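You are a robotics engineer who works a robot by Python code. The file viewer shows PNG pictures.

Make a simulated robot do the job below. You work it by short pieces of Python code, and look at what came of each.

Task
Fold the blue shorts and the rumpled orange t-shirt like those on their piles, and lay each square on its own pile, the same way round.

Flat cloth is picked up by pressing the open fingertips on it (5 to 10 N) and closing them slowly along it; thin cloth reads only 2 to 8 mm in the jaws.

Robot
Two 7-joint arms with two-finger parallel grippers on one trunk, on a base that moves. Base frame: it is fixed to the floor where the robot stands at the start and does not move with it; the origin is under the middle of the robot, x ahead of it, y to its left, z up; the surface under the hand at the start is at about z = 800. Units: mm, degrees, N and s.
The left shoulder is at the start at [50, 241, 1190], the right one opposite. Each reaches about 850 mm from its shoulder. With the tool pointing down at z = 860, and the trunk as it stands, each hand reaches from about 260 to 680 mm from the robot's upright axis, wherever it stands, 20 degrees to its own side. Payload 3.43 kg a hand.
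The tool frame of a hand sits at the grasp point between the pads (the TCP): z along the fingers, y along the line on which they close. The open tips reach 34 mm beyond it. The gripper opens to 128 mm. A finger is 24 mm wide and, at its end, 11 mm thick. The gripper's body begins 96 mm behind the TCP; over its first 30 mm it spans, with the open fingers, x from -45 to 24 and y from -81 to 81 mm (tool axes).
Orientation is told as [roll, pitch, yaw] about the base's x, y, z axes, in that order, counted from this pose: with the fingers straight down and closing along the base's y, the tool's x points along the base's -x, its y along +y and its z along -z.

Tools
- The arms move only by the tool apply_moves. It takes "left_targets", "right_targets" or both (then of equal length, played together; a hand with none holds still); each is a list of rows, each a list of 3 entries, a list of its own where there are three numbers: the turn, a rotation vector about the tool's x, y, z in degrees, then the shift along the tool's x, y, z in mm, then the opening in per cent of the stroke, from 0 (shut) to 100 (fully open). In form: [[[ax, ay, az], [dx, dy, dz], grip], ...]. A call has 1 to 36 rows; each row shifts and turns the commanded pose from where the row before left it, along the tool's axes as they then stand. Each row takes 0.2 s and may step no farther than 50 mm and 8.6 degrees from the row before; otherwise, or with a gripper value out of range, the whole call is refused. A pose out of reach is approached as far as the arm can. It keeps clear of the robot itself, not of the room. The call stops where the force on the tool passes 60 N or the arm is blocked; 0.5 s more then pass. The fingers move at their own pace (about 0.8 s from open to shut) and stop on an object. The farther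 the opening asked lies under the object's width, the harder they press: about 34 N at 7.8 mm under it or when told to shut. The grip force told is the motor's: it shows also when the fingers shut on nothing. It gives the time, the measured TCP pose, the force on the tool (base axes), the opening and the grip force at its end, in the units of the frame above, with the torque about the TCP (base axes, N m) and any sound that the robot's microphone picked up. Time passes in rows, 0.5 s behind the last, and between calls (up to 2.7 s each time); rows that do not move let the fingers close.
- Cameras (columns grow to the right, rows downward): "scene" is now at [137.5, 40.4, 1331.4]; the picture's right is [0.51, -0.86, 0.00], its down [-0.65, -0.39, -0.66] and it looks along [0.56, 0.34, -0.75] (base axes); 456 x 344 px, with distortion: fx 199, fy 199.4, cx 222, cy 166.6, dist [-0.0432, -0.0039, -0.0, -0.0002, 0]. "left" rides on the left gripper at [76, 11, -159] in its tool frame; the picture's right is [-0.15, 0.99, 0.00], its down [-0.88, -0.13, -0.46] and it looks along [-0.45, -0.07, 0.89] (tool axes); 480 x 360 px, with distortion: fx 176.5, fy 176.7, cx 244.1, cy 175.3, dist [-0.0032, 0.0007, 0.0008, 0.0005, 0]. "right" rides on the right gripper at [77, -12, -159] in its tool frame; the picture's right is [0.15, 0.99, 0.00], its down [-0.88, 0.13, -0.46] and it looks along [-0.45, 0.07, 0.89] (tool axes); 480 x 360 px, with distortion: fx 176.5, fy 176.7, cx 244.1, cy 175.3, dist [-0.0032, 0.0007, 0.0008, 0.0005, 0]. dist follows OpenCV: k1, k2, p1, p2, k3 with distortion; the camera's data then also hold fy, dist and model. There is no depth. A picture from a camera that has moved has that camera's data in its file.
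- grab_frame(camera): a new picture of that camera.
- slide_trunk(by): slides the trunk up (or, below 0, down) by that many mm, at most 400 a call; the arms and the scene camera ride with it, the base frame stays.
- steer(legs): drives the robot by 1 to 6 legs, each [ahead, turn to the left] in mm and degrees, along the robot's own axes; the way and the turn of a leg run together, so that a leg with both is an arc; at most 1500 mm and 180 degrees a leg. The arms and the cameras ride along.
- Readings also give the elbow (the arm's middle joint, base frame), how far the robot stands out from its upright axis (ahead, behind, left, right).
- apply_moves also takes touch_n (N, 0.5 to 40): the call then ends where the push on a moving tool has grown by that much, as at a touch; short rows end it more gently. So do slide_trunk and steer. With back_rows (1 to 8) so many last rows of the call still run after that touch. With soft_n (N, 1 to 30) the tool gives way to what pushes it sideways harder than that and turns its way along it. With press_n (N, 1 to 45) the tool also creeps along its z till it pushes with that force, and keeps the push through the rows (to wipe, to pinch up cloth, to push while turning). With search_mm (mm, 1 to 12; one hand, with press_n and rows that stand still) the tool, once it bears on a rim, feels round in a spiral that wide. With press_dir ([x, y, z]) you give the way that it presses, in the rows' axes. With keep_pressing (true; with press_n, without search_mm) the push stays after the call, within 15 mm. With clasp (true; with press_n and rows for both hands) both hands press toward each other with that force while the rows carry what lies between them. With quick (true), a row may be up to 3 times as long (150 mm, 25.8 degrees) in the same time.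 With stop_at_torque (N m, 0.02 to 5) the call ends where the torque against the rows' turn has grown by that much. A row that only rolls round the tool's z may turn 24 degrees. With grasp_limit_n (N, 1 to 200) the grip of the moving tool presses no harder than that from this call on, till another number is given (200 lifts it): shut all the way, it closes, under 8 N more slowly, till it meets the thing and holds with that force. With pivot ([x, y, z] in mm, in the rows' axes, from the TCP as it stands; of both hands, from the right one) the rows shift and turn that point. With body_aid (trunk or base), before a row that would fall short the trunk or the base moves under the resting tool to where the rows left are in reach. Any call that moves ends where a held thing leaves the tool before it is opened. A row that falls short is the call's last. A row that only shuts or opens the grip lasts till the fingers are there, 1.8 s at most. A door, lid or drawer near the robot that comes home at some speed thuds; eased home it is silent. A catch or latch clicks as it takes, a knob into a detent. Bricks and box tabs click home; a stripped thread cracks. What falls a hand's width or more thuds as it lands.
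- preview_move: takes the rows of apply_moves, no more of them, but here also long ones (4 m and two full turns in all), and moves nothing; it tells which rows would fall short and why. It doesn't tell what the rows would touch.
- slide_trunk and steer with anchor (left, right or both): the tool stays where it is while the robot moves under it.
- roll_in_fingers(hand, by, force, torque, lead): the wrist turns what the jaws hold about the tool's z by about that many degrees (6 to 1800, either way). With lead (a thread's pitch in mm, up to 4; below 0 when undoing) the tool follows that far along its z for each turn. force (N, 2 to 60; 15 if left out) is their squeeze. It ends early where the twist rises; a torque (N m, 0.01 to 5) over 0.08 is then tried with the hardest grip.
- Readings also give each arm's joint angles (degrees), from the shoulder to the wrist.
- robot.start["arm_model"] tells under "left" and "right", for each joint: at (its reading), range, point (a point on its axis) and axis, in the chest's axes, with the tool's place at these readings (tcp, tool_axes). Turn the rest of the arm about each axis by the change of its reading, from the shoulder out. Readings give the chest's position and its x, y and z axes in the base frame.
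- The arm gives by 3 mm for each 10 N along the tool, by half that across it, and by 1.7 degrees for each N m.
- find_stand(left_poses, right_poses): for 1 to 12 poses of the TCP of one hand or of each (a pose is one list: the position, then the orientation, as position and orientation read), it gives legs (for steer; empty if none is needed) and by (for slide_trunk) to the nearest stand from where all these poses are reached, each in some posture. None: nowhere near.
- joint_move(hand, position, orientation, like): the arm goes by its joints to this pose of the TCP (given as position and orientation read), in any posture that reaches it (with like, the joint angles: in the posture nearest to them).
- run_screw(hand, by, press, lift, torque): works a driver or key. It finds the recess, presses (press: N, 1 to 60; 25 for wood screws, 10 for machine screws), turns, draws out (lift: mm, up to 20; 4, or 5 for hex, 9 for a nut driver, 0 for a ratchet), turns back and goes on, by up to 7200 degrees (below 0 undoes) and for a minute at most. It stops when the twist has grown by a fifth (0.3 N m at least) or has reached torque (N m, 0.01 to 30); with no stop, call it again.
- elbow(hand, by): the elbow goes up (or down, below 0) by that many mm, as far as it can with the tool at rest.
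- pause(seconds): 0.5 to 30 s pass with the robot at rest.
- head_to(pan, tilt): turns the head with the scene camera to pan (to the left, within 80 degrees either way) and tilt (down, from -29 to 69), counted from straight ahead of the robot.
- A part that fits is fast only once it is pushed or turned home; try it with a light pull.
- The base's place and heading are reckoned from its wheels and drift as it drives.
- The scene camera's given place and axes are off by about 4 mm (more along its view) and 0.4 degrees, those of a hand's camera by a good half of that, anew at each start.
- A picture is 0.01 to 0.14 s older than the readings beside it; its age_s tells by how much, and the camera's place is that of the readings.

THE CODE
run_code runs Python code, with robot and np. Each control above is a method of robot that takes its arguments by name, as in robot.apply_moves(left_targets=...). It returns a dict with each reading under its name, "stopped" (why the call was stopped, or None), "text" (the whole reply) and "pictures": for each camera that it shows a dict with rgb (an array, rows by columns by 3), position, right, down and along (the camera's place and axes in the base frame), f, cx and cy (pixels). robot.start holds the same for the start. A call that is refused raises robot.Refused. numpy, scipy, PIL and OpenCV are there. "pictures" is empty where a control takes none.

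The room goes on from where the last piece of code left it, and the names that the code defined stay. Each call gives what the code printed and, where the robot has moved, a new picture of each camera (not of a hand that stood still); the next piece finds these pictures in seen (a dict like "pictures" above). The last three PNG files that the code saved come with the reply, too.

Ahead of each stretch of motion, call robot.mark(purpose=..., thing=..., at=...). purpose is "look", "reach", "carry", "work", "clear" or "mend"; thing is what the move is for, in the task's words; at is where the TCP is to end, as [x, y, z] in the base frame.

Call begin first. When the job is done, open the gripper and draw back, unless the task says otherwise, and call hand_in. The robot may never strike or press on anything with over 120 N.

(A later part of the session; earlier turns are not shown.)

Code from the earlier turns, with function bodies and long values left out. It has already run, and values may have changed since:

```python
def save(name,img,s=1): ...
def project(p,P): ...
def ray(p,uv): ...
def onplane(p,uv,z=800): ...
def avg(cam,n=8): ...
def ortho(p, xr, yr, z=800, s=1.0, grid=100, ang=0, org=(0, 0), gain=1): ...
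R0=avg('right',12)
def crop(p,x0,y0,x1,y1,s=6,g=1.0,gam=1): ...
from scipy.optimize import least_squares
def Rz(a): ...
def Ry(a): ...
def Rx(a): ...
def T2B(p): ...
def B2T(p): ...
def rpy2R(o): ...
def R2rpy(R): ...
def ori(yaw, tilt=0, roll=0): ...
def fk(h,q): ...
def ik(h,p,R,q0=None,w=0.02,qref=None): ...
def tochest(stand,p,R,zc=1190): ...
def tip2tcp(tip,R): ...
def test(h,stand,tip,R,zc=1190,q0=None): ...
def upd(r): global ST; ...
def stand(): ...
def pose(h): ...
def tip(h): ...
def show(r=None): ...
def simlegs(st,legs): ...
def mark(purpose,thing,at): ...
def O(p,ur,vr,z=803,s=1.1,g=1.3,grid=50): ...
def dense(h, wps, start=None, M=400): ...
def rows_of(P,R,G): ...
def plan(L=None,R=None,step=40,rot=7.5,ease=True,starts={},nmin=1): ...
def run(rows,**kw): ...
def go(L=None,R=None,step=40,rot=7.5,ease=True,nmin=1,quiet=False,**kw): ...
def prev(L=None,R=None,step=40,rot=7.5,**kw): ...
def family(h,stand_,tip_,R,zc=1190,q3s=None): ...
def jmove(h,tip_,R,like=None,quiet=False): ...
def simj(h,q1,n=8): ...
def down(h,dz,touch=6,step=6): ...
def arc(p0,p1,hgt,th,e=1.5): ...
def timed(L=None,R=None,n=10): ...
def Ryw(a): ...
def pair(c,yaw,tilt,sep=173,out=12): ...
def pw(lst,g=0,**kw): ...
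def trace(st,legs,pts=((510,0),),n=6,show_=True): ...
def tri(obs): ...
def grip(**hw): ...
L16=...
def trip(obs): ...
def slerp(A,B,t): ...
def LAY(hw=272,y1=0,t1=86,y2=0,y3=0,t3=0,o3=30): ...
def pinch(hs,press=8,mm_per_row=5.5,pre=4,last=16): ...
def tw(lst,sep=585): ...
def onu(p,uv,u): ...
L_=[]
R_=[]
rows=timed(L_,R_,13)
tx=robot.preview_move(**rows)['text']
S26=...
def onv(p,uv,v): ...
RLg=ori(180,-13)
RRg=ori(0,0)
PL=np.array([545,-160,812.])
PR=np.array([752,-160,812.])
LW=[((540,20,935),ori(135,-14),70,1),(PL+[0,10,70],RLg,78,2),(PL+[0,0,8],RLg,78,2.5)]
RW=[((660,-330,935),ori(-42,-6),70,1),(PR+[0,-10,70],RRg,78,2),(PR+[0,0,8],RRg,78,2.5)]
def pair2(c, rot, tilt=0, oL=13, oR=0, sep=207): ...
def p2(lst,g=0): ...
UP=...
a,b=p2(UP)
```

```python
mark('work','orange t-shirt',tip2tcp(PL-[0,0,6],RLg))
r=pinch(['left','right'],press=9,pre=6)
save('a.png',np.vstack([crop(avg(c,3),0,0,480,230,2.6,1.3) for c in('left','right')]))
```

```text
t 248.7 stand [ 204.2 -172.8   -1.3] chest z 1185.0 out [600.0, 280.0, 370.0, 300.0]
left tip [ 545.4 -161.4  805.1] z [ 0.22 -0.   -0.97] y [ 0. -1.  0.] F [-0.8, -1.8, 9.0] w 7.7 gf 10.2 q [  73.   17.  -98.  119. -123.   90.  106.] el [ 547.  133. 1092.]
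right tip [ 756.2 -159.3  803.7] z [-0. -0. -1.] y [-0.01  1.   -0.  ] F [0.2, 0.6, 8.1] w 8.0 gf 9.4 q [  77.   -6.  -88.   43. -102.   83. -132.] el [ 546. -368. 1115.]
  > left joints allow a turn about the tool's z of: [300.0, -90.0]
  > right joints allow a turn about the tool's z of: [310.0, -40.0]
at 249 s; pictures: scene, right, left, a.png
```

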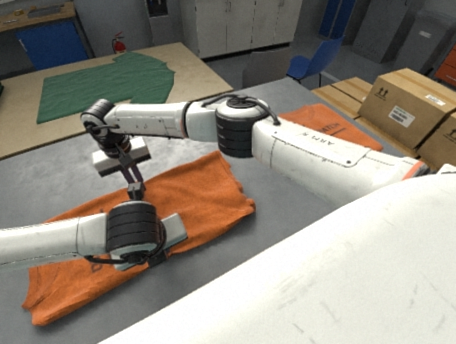

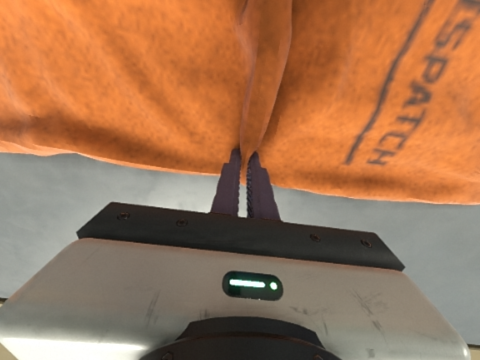

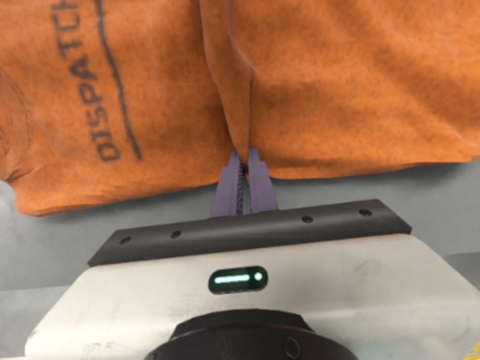

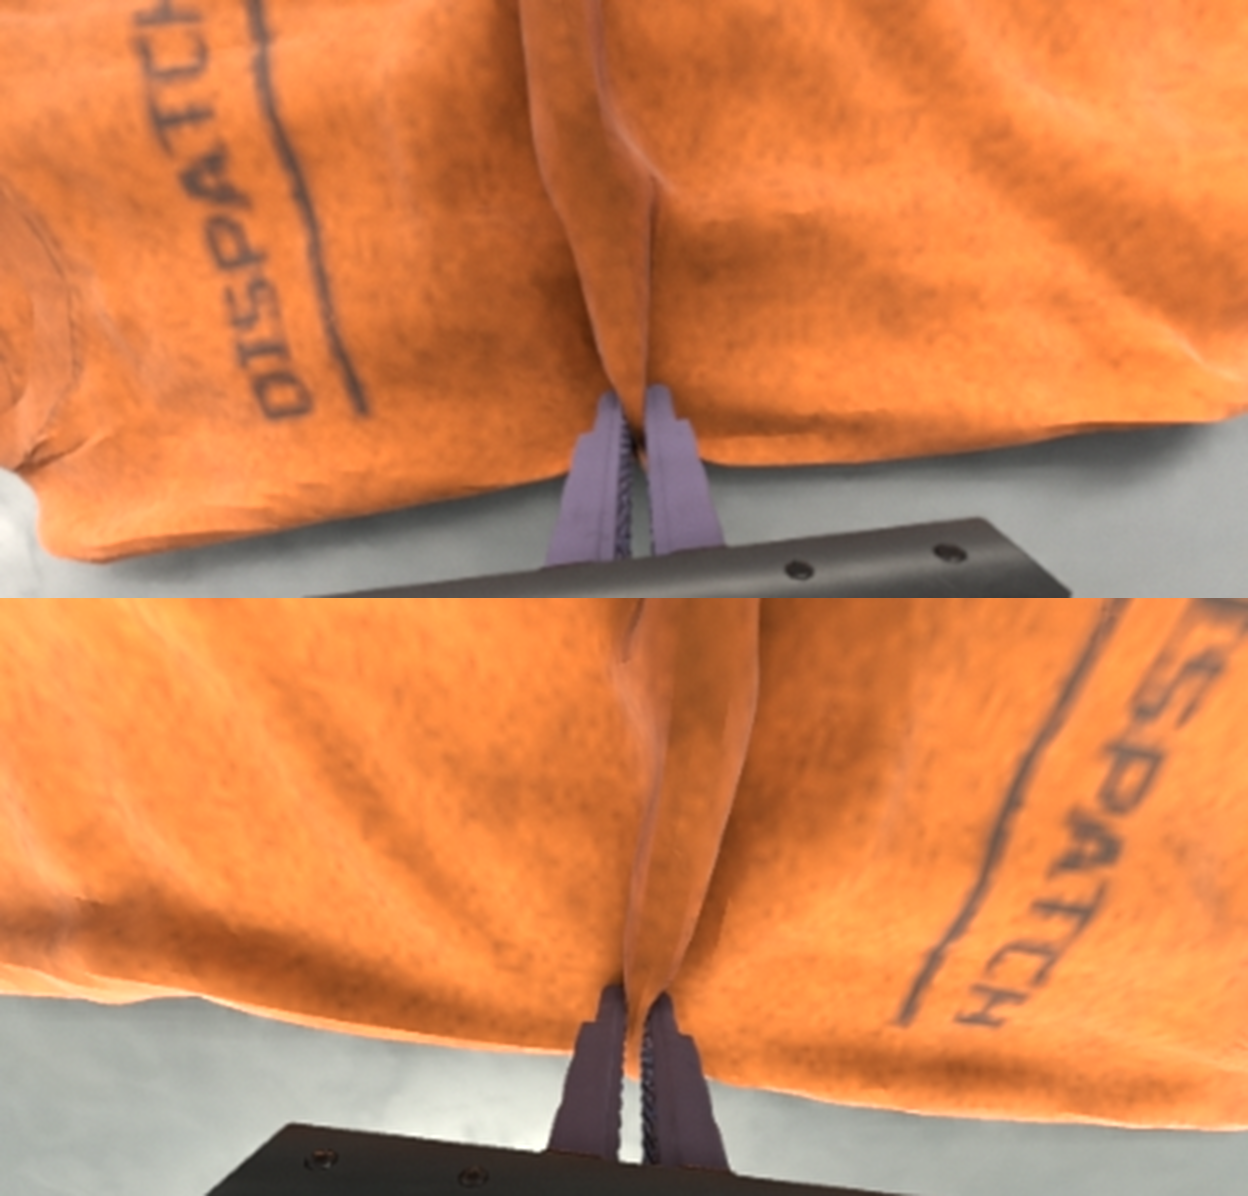

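```python
UP=[((650,-160,880),90,0,13,0,212,1),((645,-166,1060),78,0,12,2,212,3),((660,-180,1190),48,10,12,8,212,5),((715,-185,1212),0,40,12,12,212,7)]
a,b=p2(UP)
r=prev(a,b,step=24,rot=5)
if 'every row' in r['text']:
    mark('carry','orange t-shirt',(500,-735,880))
    r=go(a,b,step=24,rot=5)
    r=upd(robot.head_to(pan=0,tilt=45))
    upd(robot.pause(seconds=1.0))
    S27=avg('scene',4)
    save('a.png',crop(S27,110,0,340,220,5,1.6))
    save('b.png',np.hstack([crop(avg(c,2),100,0,400,230,2.4,1.4) for c in('left','right')]))
```

```text
30 rows: every row is in reach
t 255.2 stand [ 204.2 -172.8   -1.3] chest z 1184.4 out [530.0, 280.0, 490.0, 500.0]
left tip [ 715.   -79.3 1208.5] z [ 0.63 -0.21 -0.75] y [-0.76  0.01 -0.65] F [-0.5, -2.9, -2.0] w 7.1 gf 8.0 q [119.  41. -80. 112. -93.  85. -20.] el [ 475.  253. 1309.]
right tip [ 714.5 -292.2 1206.2] z [ 0.63  0.21 -0.75] y [ 0.77 -0.    0.64] F [1.0, 0.5, -2.1] w 7.3 gf 7.3 q [117.  43. -78. 111. -93.  85. -24.] el [ 456. -613. 1298.]
  > left joints allow a turn about the tool's z of: [150.0, -190.0]
  > right joints allow a turn about the tool's z of: [190.0, -140.0]
at 258 s; pictures: scene, right, left, a.png, b.png
```

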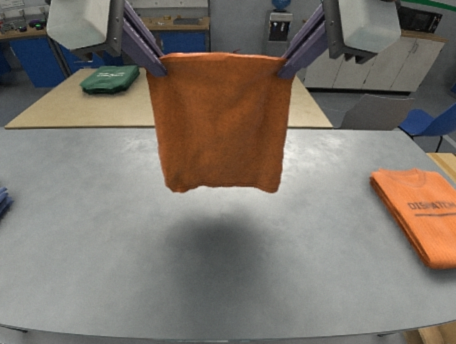

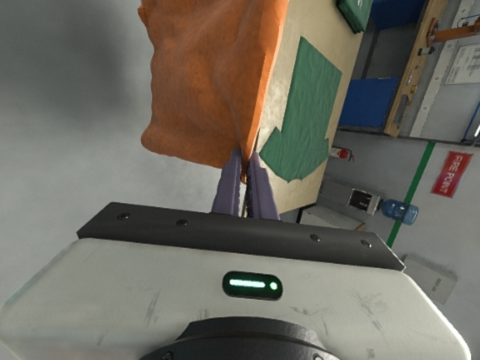

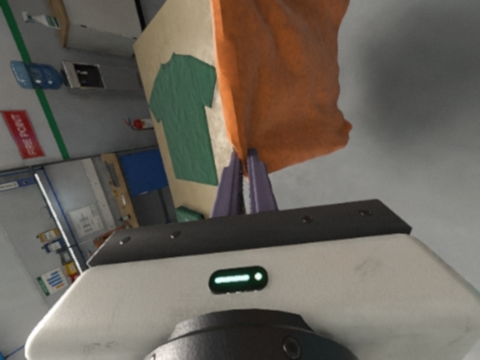

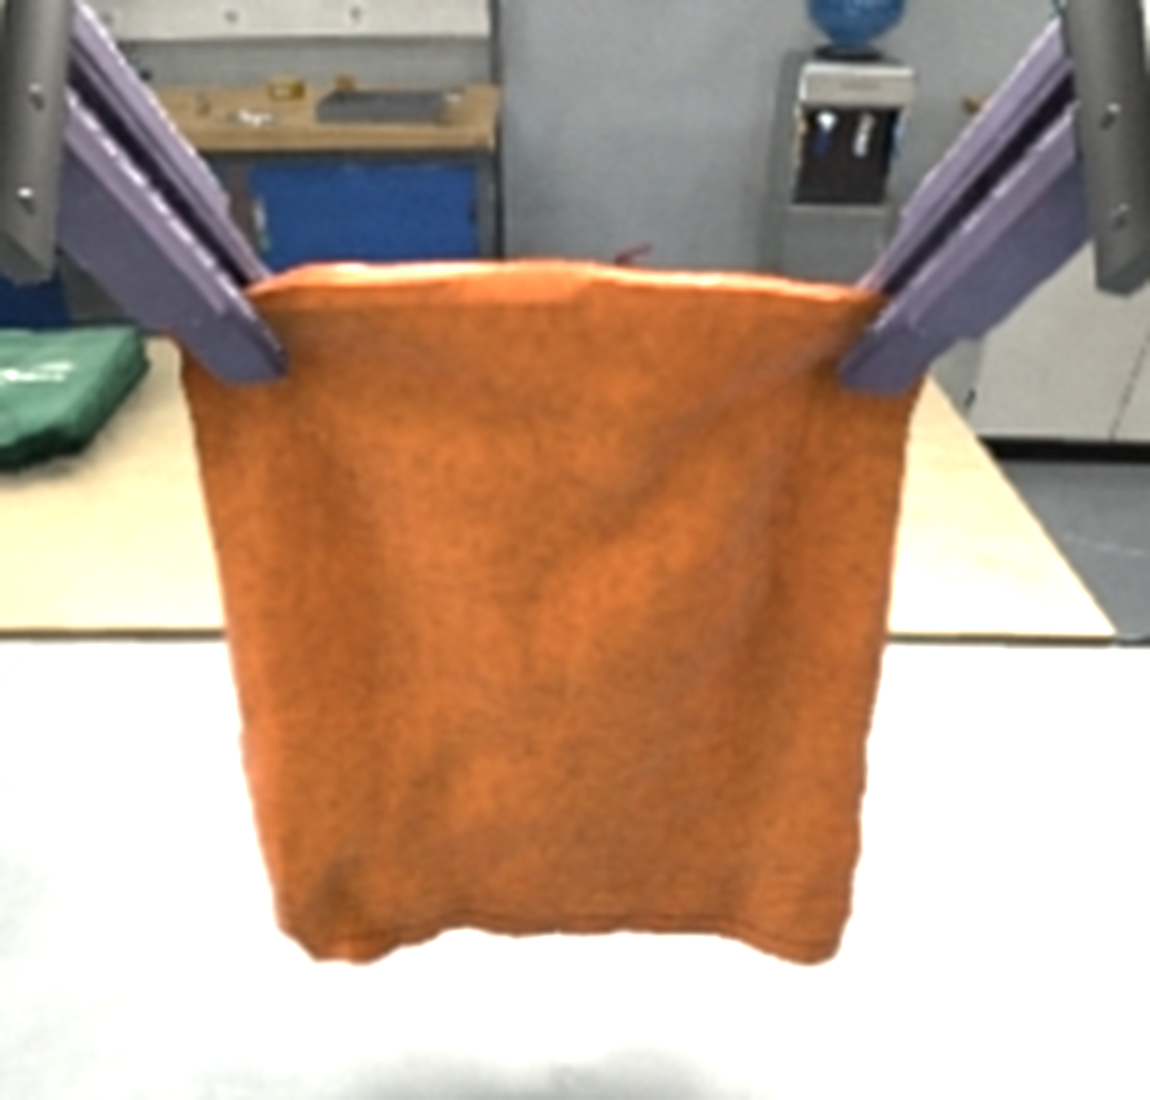

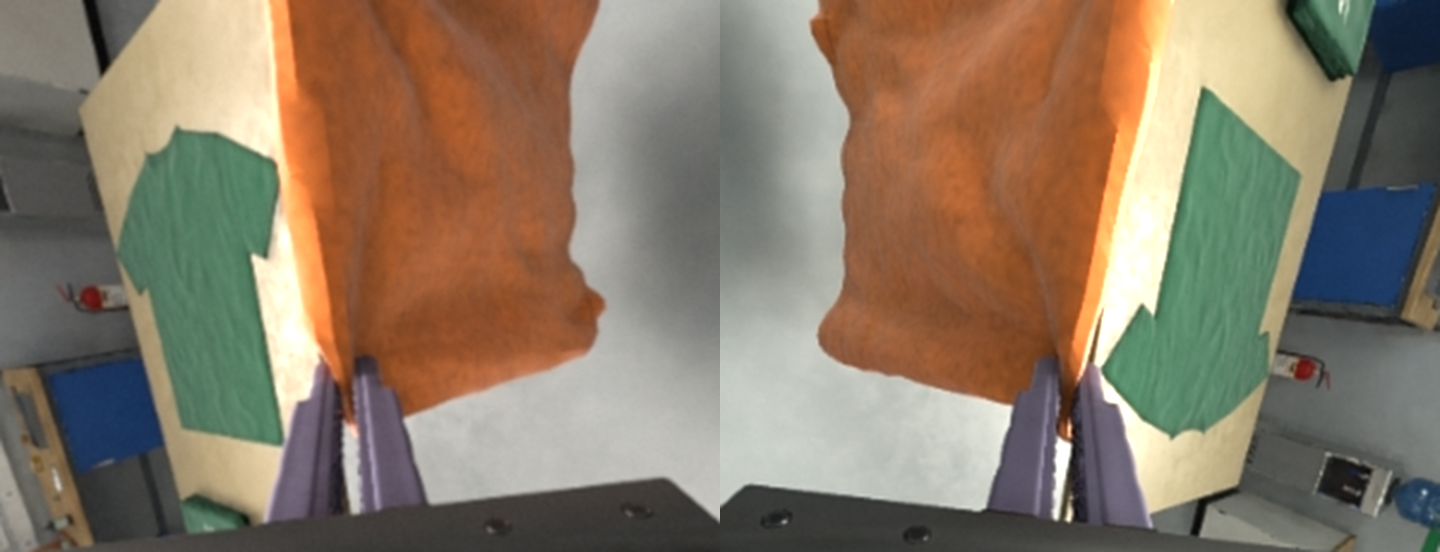

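```python
goal=np.array([25,-765,-6])
s=least_squares(lambda x:simlegs(stand(),[[-160,x[0]],[x[1],0],[0,x[2]]])-goal,[70,-450,-80])
legs=[[-160,float(s.x[0])],[float(s.x[1]),0],[0,float(s.x[2])]]; print(legs)
w=trace(stand(),legs,n=3)
if w<345:
    r=upd(robot.steer(legs=legs)); show(r)
    upd(robot.pause(seconds=1.0))
    S28=avg('scene',6);L28=avg('left',4);R28=avg('right',4)
    save('a.png',np.hstack([O(p,(330,900),(-1070,-620),s=1.0,z=830,g=1.2) for p in(S28,L28,R28)]))
```

```text
[[-160, 83.52035211055733], [-501.9870761774314, 0], [0, -88.22035211055733]]
[ 153. -184.   27.] [array([609.,  44.])] body umax 307.0
[ 112. -219.   54.] [array([410., 196.])] body umax 320.0
[  93. -268.   82.] [array([162., 238.])] body umax 306.0
[  70. -433.   82.] [array([139.,  72.])] body umax 283.0
[  48. -599.   82.] [array([117., -94.])] body umax 260.0
[  25. -765.   82.] [array([  94., -260.])] body umax 238.0
[  25. -765.   53.] [array([ 333., -359.])] body umax 231.0
[  25. -765.   23.] [array([ 493., -562.])] body umax 171.0
[  25. -765.   -6.] [array([ 532., -818.])] body umax 137.0
t 268.4 stand [   1.2 -746.7   -4.7] chest z 1184.5 out [530.0, 280.0, 490.0, 500.0]
left tip [ 519.1 -689.4 1208. ] z [ 0.61 -0.25 -0.75] y [-0.76  0.05 -0.65] F [0.8, -1.1, -1.7] w 7.0 gf 8.1 q [119.  41. -80. 111. -93.  85. -20.] el [ 300. -344. 1308.]
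right tip [ 505.3 -901.5 1206.4] z [ 0.64  0.16 -0.75] y [ 0.76 -0.05  0.64] F [-1.2, -0.8, -1.8] w 7.1 gf 6.7 q [117.  42. -78. 111. -93.  85. -23.] el [  227. -1205.  1299.]
at 270 s; pictures: scene, right, left, a.png
```

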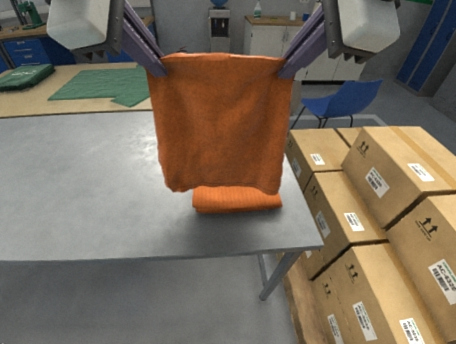

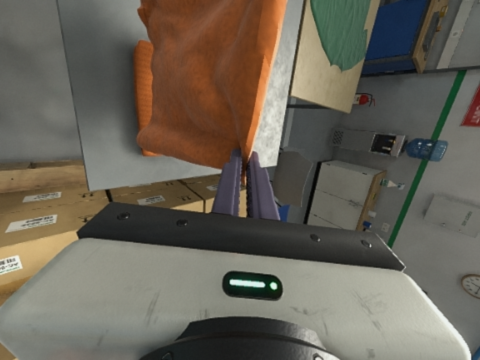

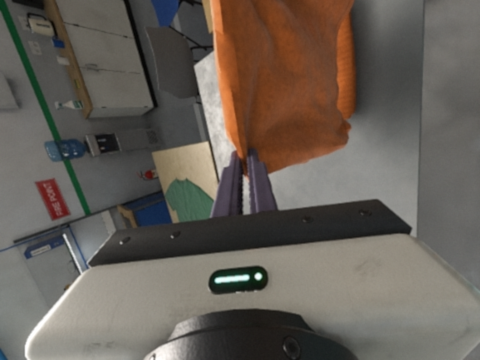

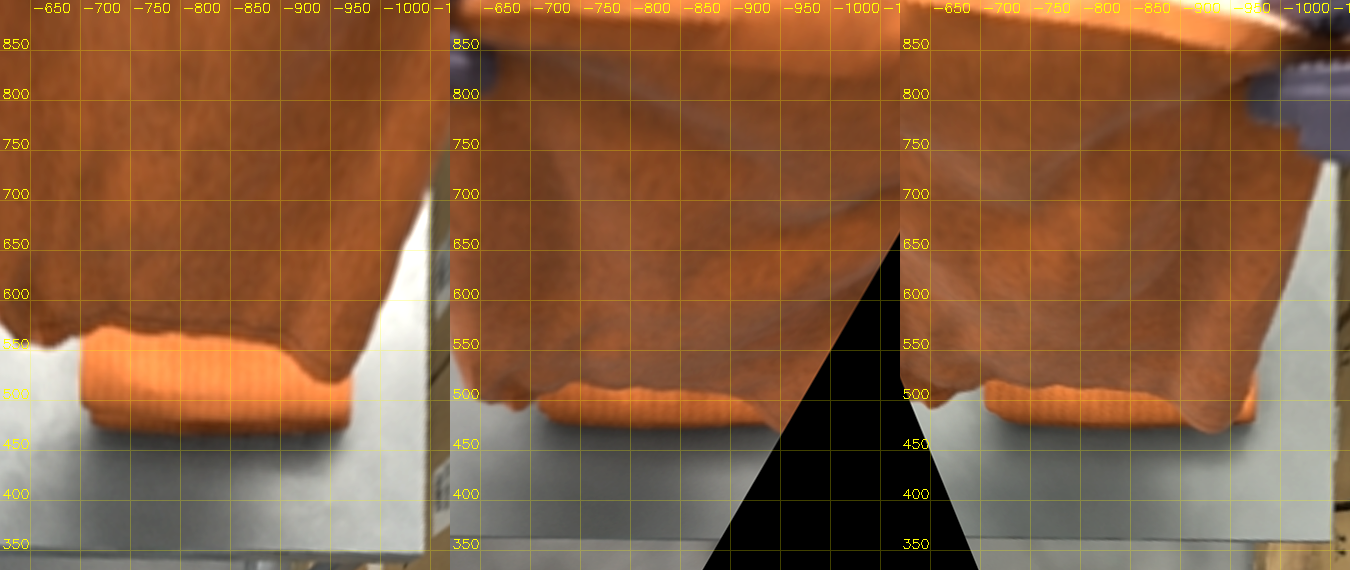

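```python
OUT=[((690,-820,1212),-2,50,12,12,212,1),((848,-840,1195),0,60,12,12,212,2)]
DN=[((838,-840,1160),0,60,12,12,212,2.3),((672,-840,1008),0,52,12,12,212,3.6),((505,-840,858),0,43,12,12,212,5),((450,-840,866),0,37,12,12,212,5.5)]
r=prev(*p2(OUT),step=26);r2=prev(*p2(OUT+DN),step=32)
if 'every row' in r['text']:
    r=go(*p2(OUT),step=24)
    upd(robot.pause(seconds=1.5))
    S29=avg('scene',6);L29=avg('left',4);R29=avg('right',4)
    save('a.png',np.hstack([O(p,(430,930),(-1040,-640),s=1.15,z=830,g=1.2) for p in(S29,L29,R29)]))
    save('b.png',crop(S29,170,20,320,220,5,1.5))
```

```text
15 rows: every row is in reach
29 rows: every row is in reach
t 273.6 stand [   1.2 -746.8   -4.7] chest z 1184.3 out [870.0, 280.0, 320.0, 330.0]
left tip [ 848.1 -733.9 1194.8] z [ 0.85 -0.21 -0.49] y [-0.5   0.   -0.87] F [0.1, -0.7, 1.4] w 7.0 gf 7.5 q [ 103.    7.  -87.   38. -113.   48.  -52.] el [ 373. -520. 1256.]
right tip [ 847.4 -945.6 1194.4] z [ 0.85  0.21 -0.49] y [ 0.5  -0.    0.87] F [-1.0, -1.5, -0.6] w 7.1 gf 7.5 q [101.   8. -75.  24. -98.  46. -86.] el [  332. -1041.  1246.]
  > left joints allow a turn about the tool's z of: [120.0, -230.0]
  > right joints allow a turn about the tool's z of: [260.0, -80.0]
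at 276 s; pictures: scene, right, left, a.png, b.png
```

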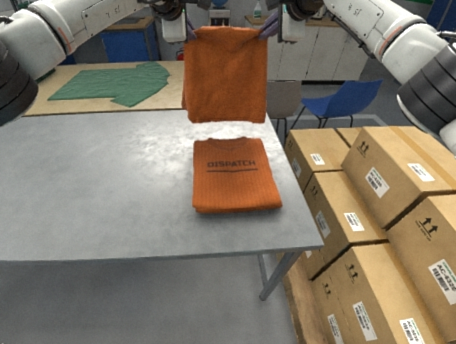

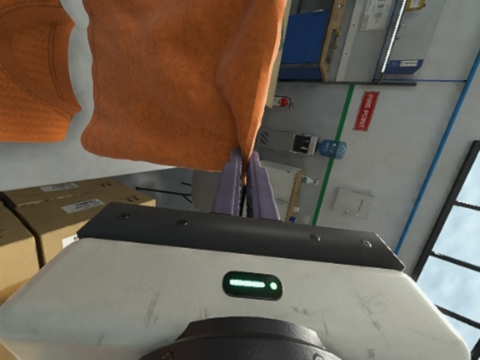

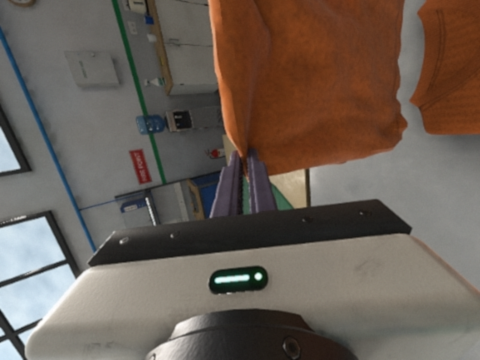

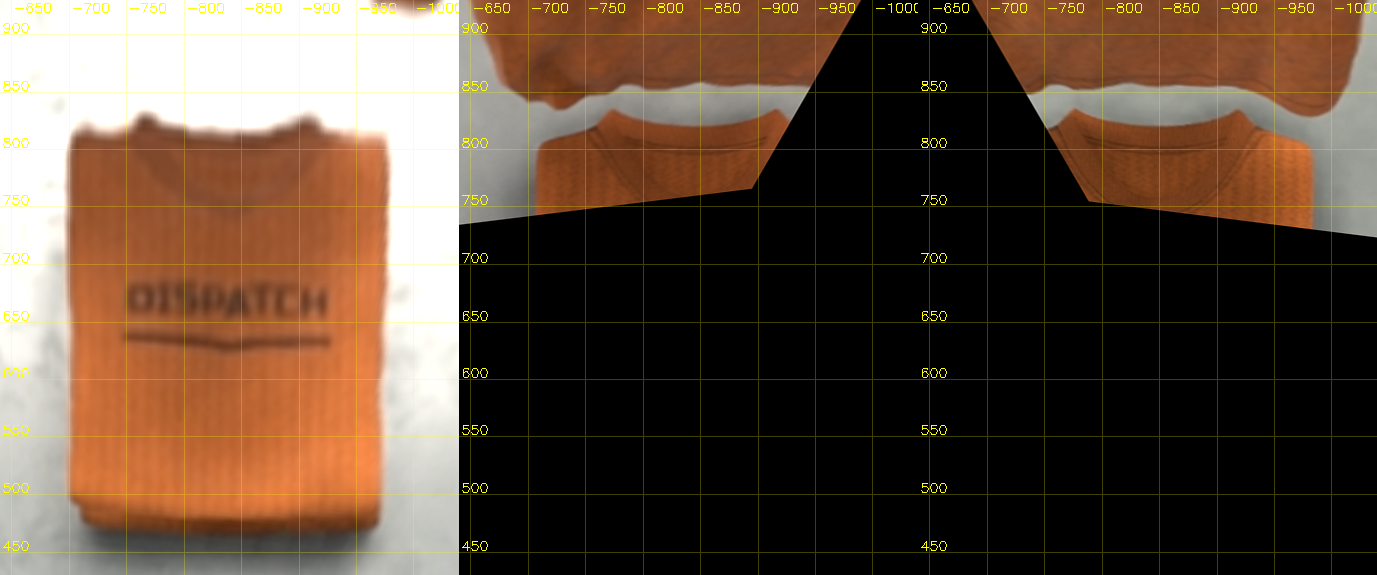

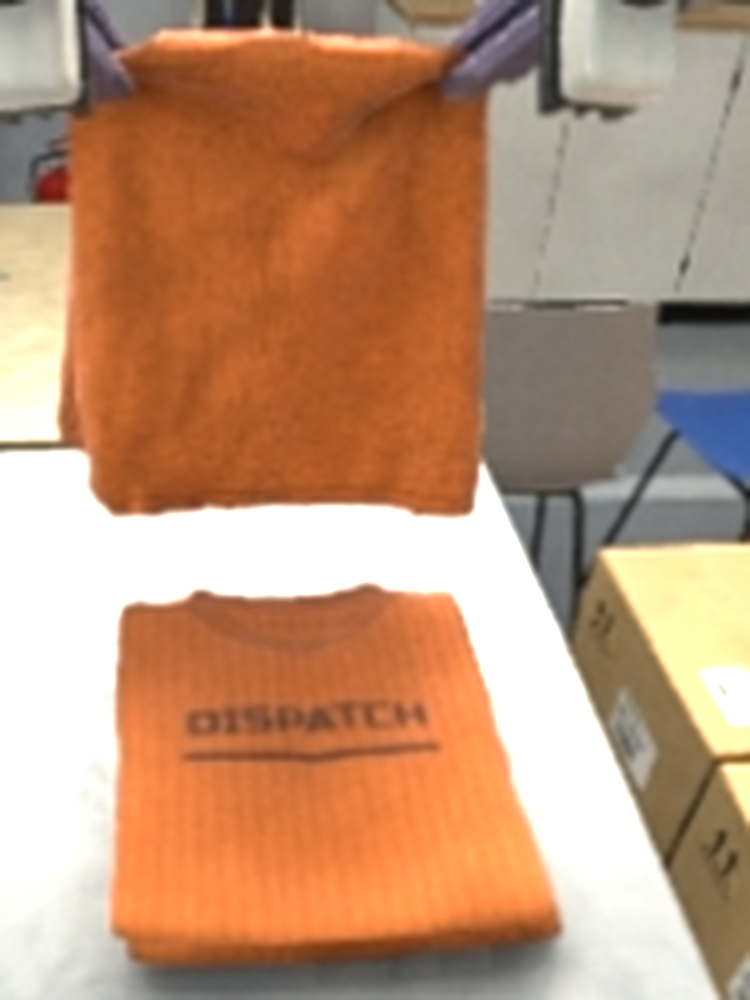

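```python
S29=avg('scene',20);L29=avg('left',8);R29=avg('right',8)
save('a.png',crop(S29,170,20,280,135,9,1.5))
save('b.png',np.hstack([np.rot90(crop(L29,190,0,440,200,3.2,1.6),3),np.rot90(crop(R29,50,0,300,200,3.2,1.6),1)]).copy())
print(onu(S29,[(182,105),(185,110),(193,122),(225,120),(262,122),(266,100),(185,60),(267,60)],860))
```

```text
[[ 860. -669.  966.]
 [ 860. -677.  945.]
 [ 860. -703.  890.]
 [ 860. -834.  892.]
 [ 860. -990.  875.]
 [ 860. -992.  973.]
 [ 860. -700. 1125.]
 [ 860. -974. 1119.]]
at 276 s; pictures: a.png, b.png
```

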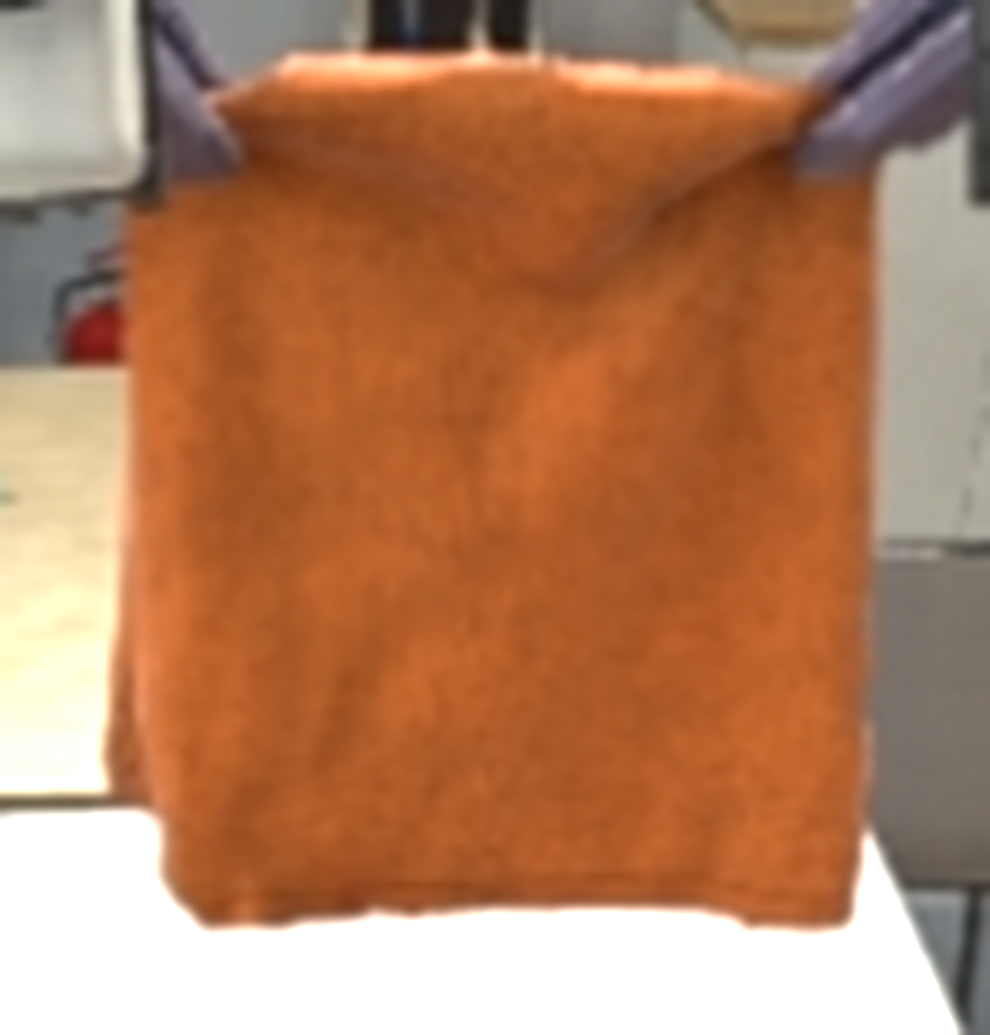

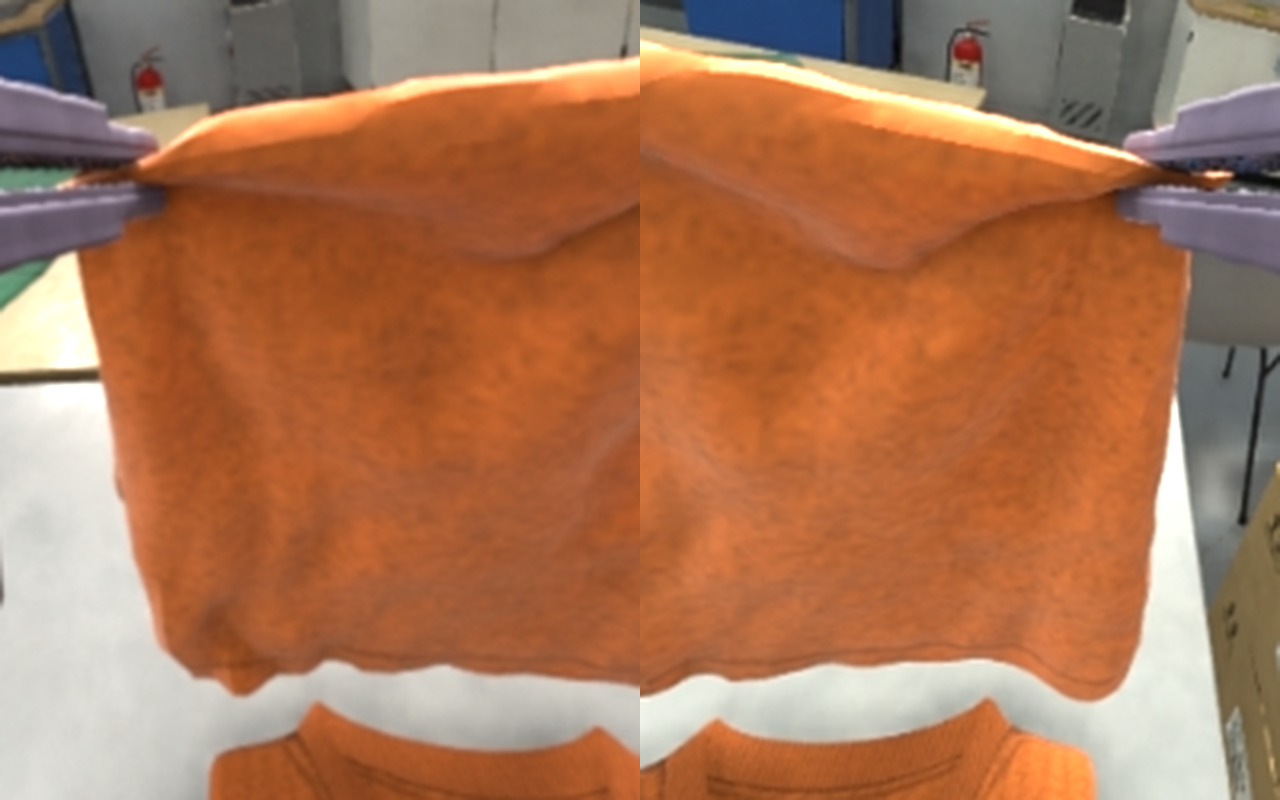

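```python
DN=[((840,-843,1150),0,60,12,12,212,.35),((812,-844,1118),0,58,12,12,212,.7),((662,-845,984),0,51,12,12,212,2.3),((516,-845,860),0,44,12,12,212,3.9)]
r=prev(*p2(DN),step=22)
if 'every row' in r['text']:
    r=go(*p2(DN),step=22)
    S30=avg('scene',8);L30=avg('left',4);R30=avg('right',4)
    save('a.png',np.hstack([O(p,(430,930),(-1040,-640),s=1.15,z=845,g=1.2) for p in(S30,L30,R30)]))
    save('b.png',crop(S30,160,110,320,240,8,1.4))
```

```text
23 rows: every row is in reach
t 280.9 stand [   1.2 -746.7   -4.7] chest z 1184.4 out [540.0, 280.0, 450.0, 550.0]
left tip [ 515.5 -738.6  861.4] z [ 0.68 -0.21 -0.71] y [-0.72  0.   -0.69] F [0.5, -1.8, 1.7] w 7.0 gf 7.5 q [  78.   32. -104.  120. -156.   74.   14.] el [ 349. -390. 1121.]
right tip [ 516.3 -951.1  860.5] z [ 0.68  0.21 -0.7 ] y [ 0.72 -0.    0.69] F [0.4, -1.2, -0.5] w 7.1 gf 7.1 q [  68.   58.  -92.  122. -151.   51.  -15.] el [  178. -1258.  1115.]
  > left joints allow a turn about the tool's z of: [230.0, -180.0]
  > right joints allow a turn about the tool's z of: [260.0, -190.0]
at 283 s; pictures: scene, right, left, a.png, b.png
```

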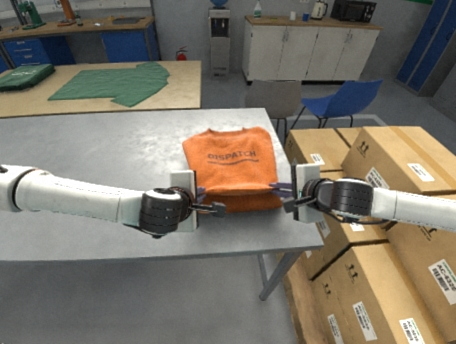

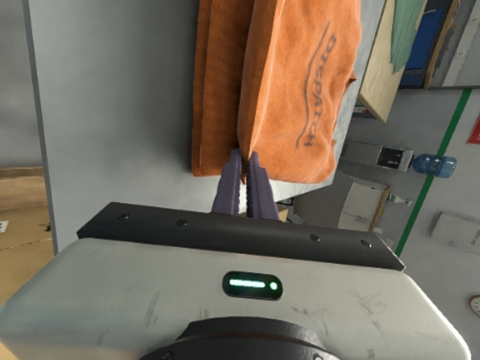

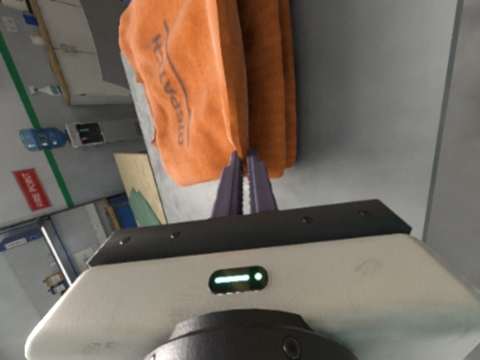

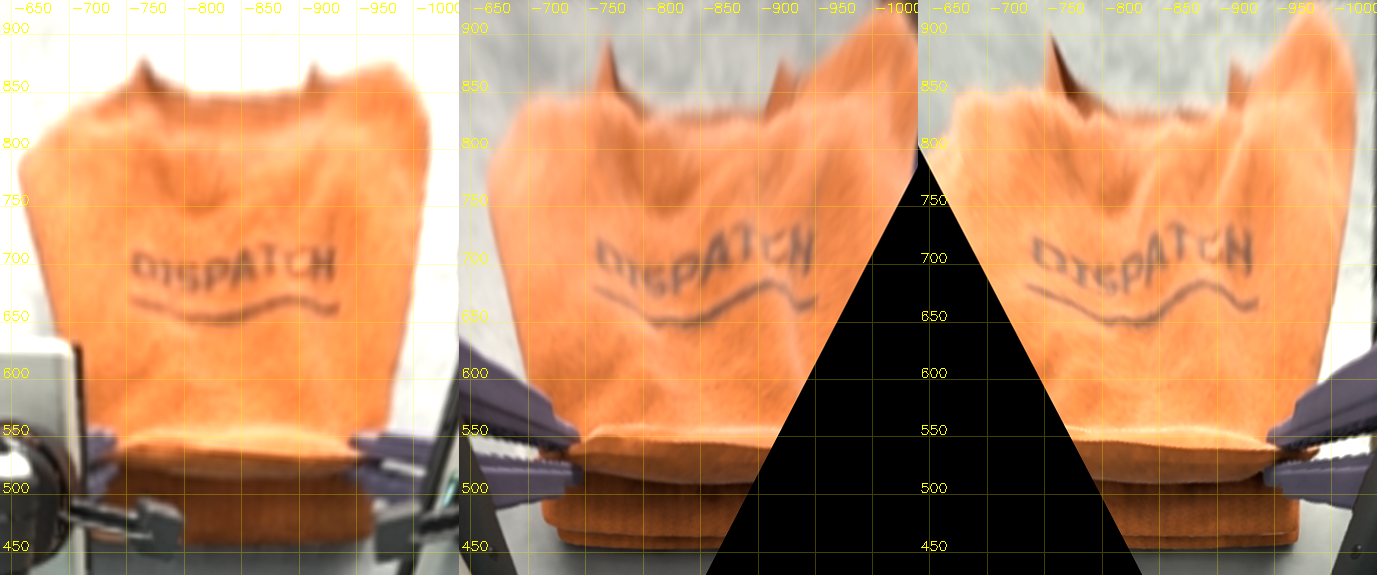

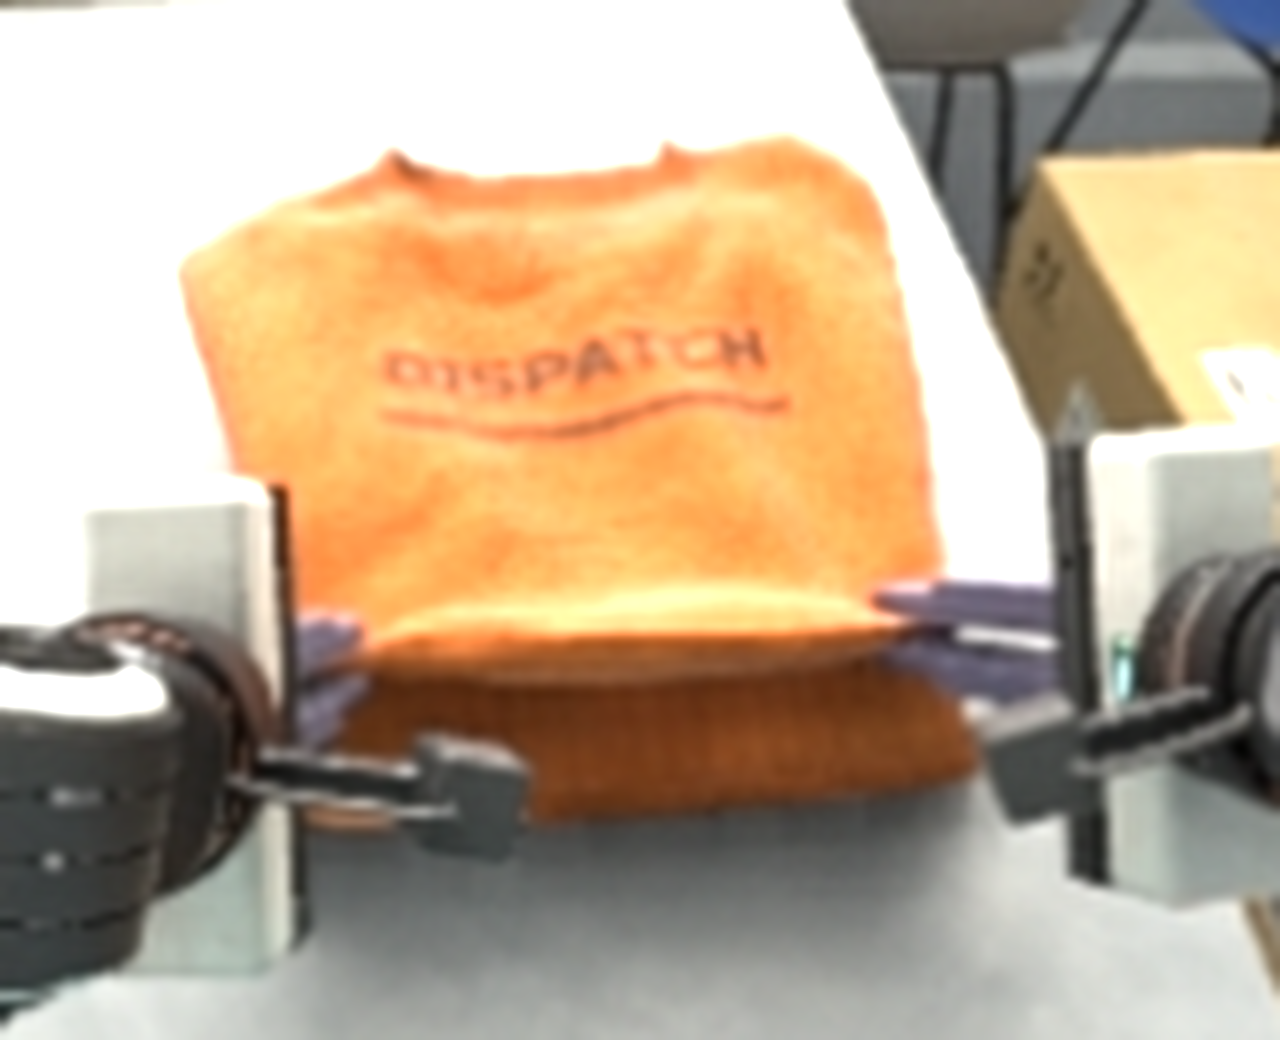

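```python
a,b=p2([((492,-845,856),0,42,12,12,212,1)])
r=prev(a,b,step=8)
r=go(a,b,step=8,quiet=True)
L_=[];R_=[]
for c,tl,g,t in(((492,-845,857),42,26,1),((491,-845,858),42,30,2),((468,-845,859),40,30,3.5),((442,-845,865),36,30,5),((430,-845,905),28,40,7)):
    a,b=pair2(c,0,tl,12,12,212);L_.append((a[0],a[1],g,t));R_.append((b[0],b[1],g,t))
rows=timed(L_,R_,9)
tx=robot.preview_move(**rows)['text'];print(tx)
if 'every row' in tx:
    mark('clear','orange t-shirt',(415,-735,935))
    r=run(rows);show(r)
    S31=avg('scene',12);L31=avg('left',8);R31=avg('right',8)
    save('a.png',np.hstack([O(p,(430,930),(-1040,-640),s=1.15,z=845,g=1.0) for p in(S31,L31,R31)]))
    save('b.png',crop(S31,160,110,320,240,8,1.15))
    save('c.png',np.hstack([np.rot90(crop(L31,100,0,270,220,3.2,1.1),3),np.rot90(crop(R31,220,0,390,220,3.2,1.1),1)]).copy())
```

```text
4 rows: every row is in reach
every row is in reach
t 287.1 stand [   1.2 -746.7   -4.7] chest z 1184.5 out [470.0, 280.0, 450.0, 560.0]
left tip [ 430.  -738.6  905.7] z [ 0.46 -0.2  -0.86] y [-0.88  0.   -0.47] F [2.4, -0.6, -1.0] w 39.8 gf 0.0 q [  84.   32.  -94.  130. -129.   82.   13.] el [ 354. -388. 1154.]
right tip [ 429.8 -951.5  905.4] z [ 0.46  0.2  -0.86] y [0.88 0.   0.47] F [0.0, -0.2, -1.4] w 40.1 gf 0.1 q [  80.   63.  -89.  133. -121.   66.  -22.] el [  166. -1272.  1157.]
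  > left joints allow a turn about the tool's z of: [230.0, -200.0]
  > right joints allow a turn about the tool's z of: [200.0, -170.0]
at 287 s; pictures: scene, right, left, a.png, b.png, c.png
```

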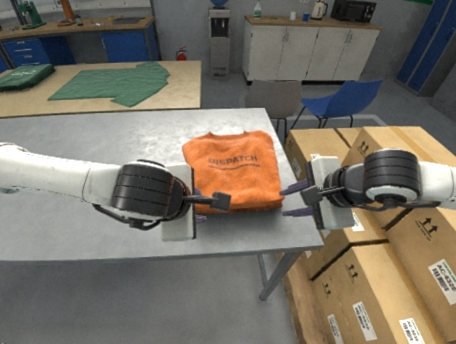

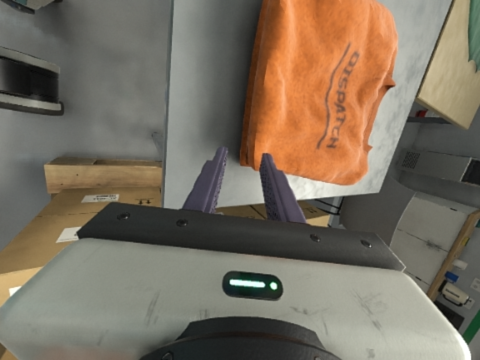

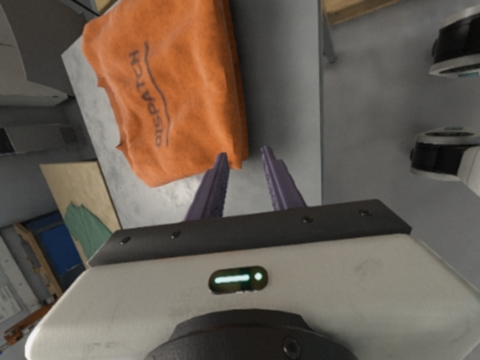

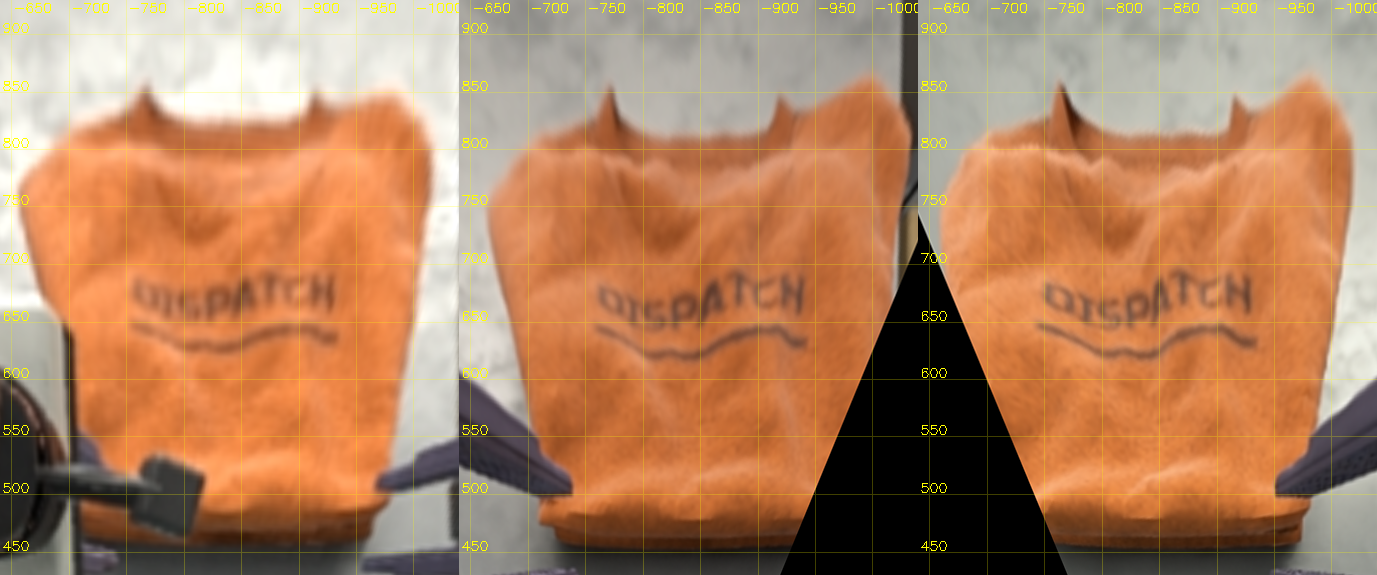

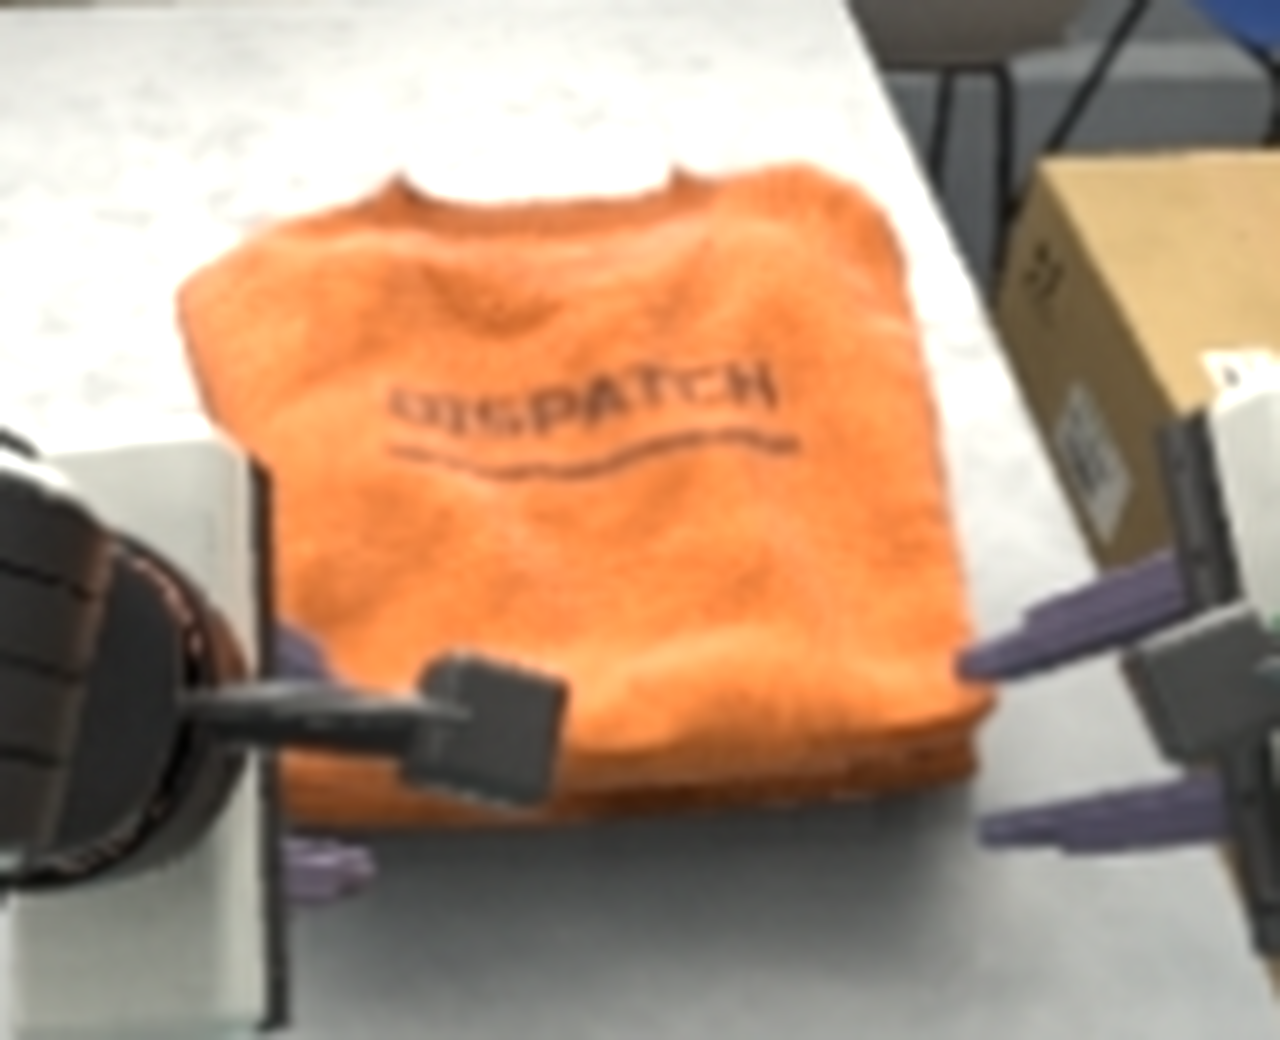

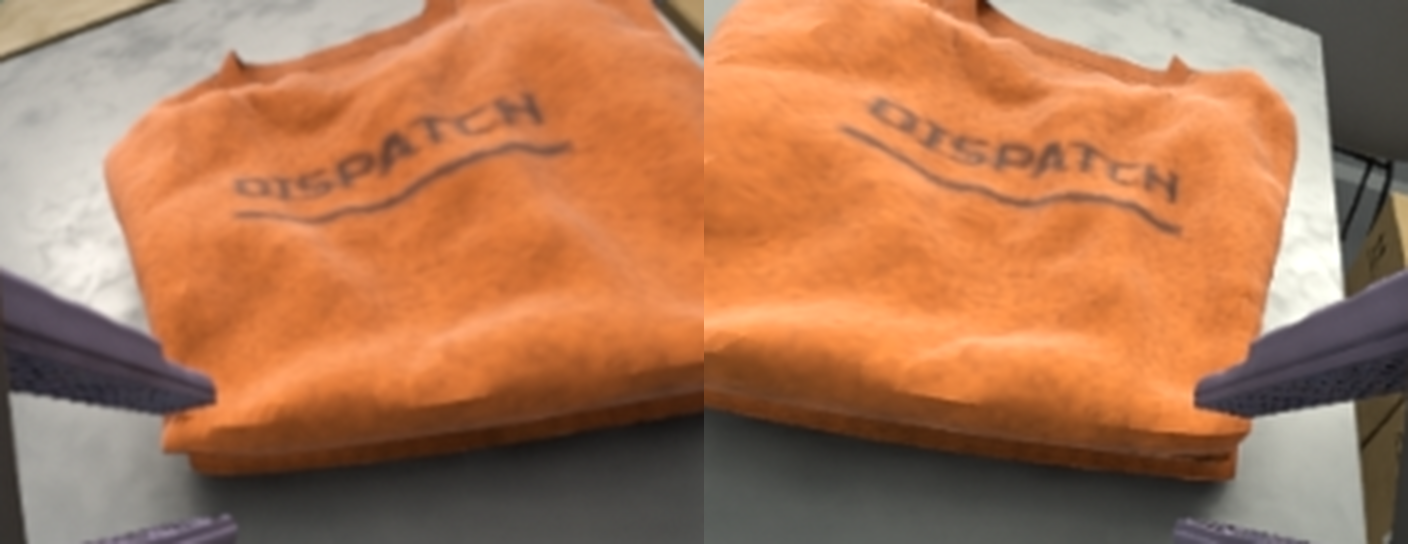

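```python
print('carton',trip([(S31,(361,126)),(L16,(304,119.6))]),trip([(S31,(313,173)),(R31,(0,0))])[0]*0)
ed=B2T(onplane(S31,[(100,260),(300,249)],800));print('table edge',ed.round(),B2T(onplane(R31,[(165,100),(163,190)],800)).round())
LW=[((500,-700,960),ori(130,-10)@np.eye(3),70,1),((560,-668,965),ori(180,0,-8),100,2)]
RW=[((500,-975,960),ori(-130,-10),70,1),((575,-995,965),ori(-180,0,8),90,2)]
print(ori(180,0,-8)[:,2],ori(-180,0,8)[:,2])
r=prev(LW,RW,step=35)
```

```text
carton (array([  829.2, -1431.4,   858.8]), array([2.6, 2.6])) [ 0. -0.  0.]
table edge [[ 366. -458.  800.]
 [ 353. -990.  800.]] [[  354.  -895.   800.]
 [  355. -1026.   800.]]
[ 1.70437893e-17  1.39173101e-01 -9.90268069e-01] [ 1.70437893e-17 -1.39173101e-01 -9.90268069e-01]
15 rows: every row is in reach
at 287 s; pictures: scene
```

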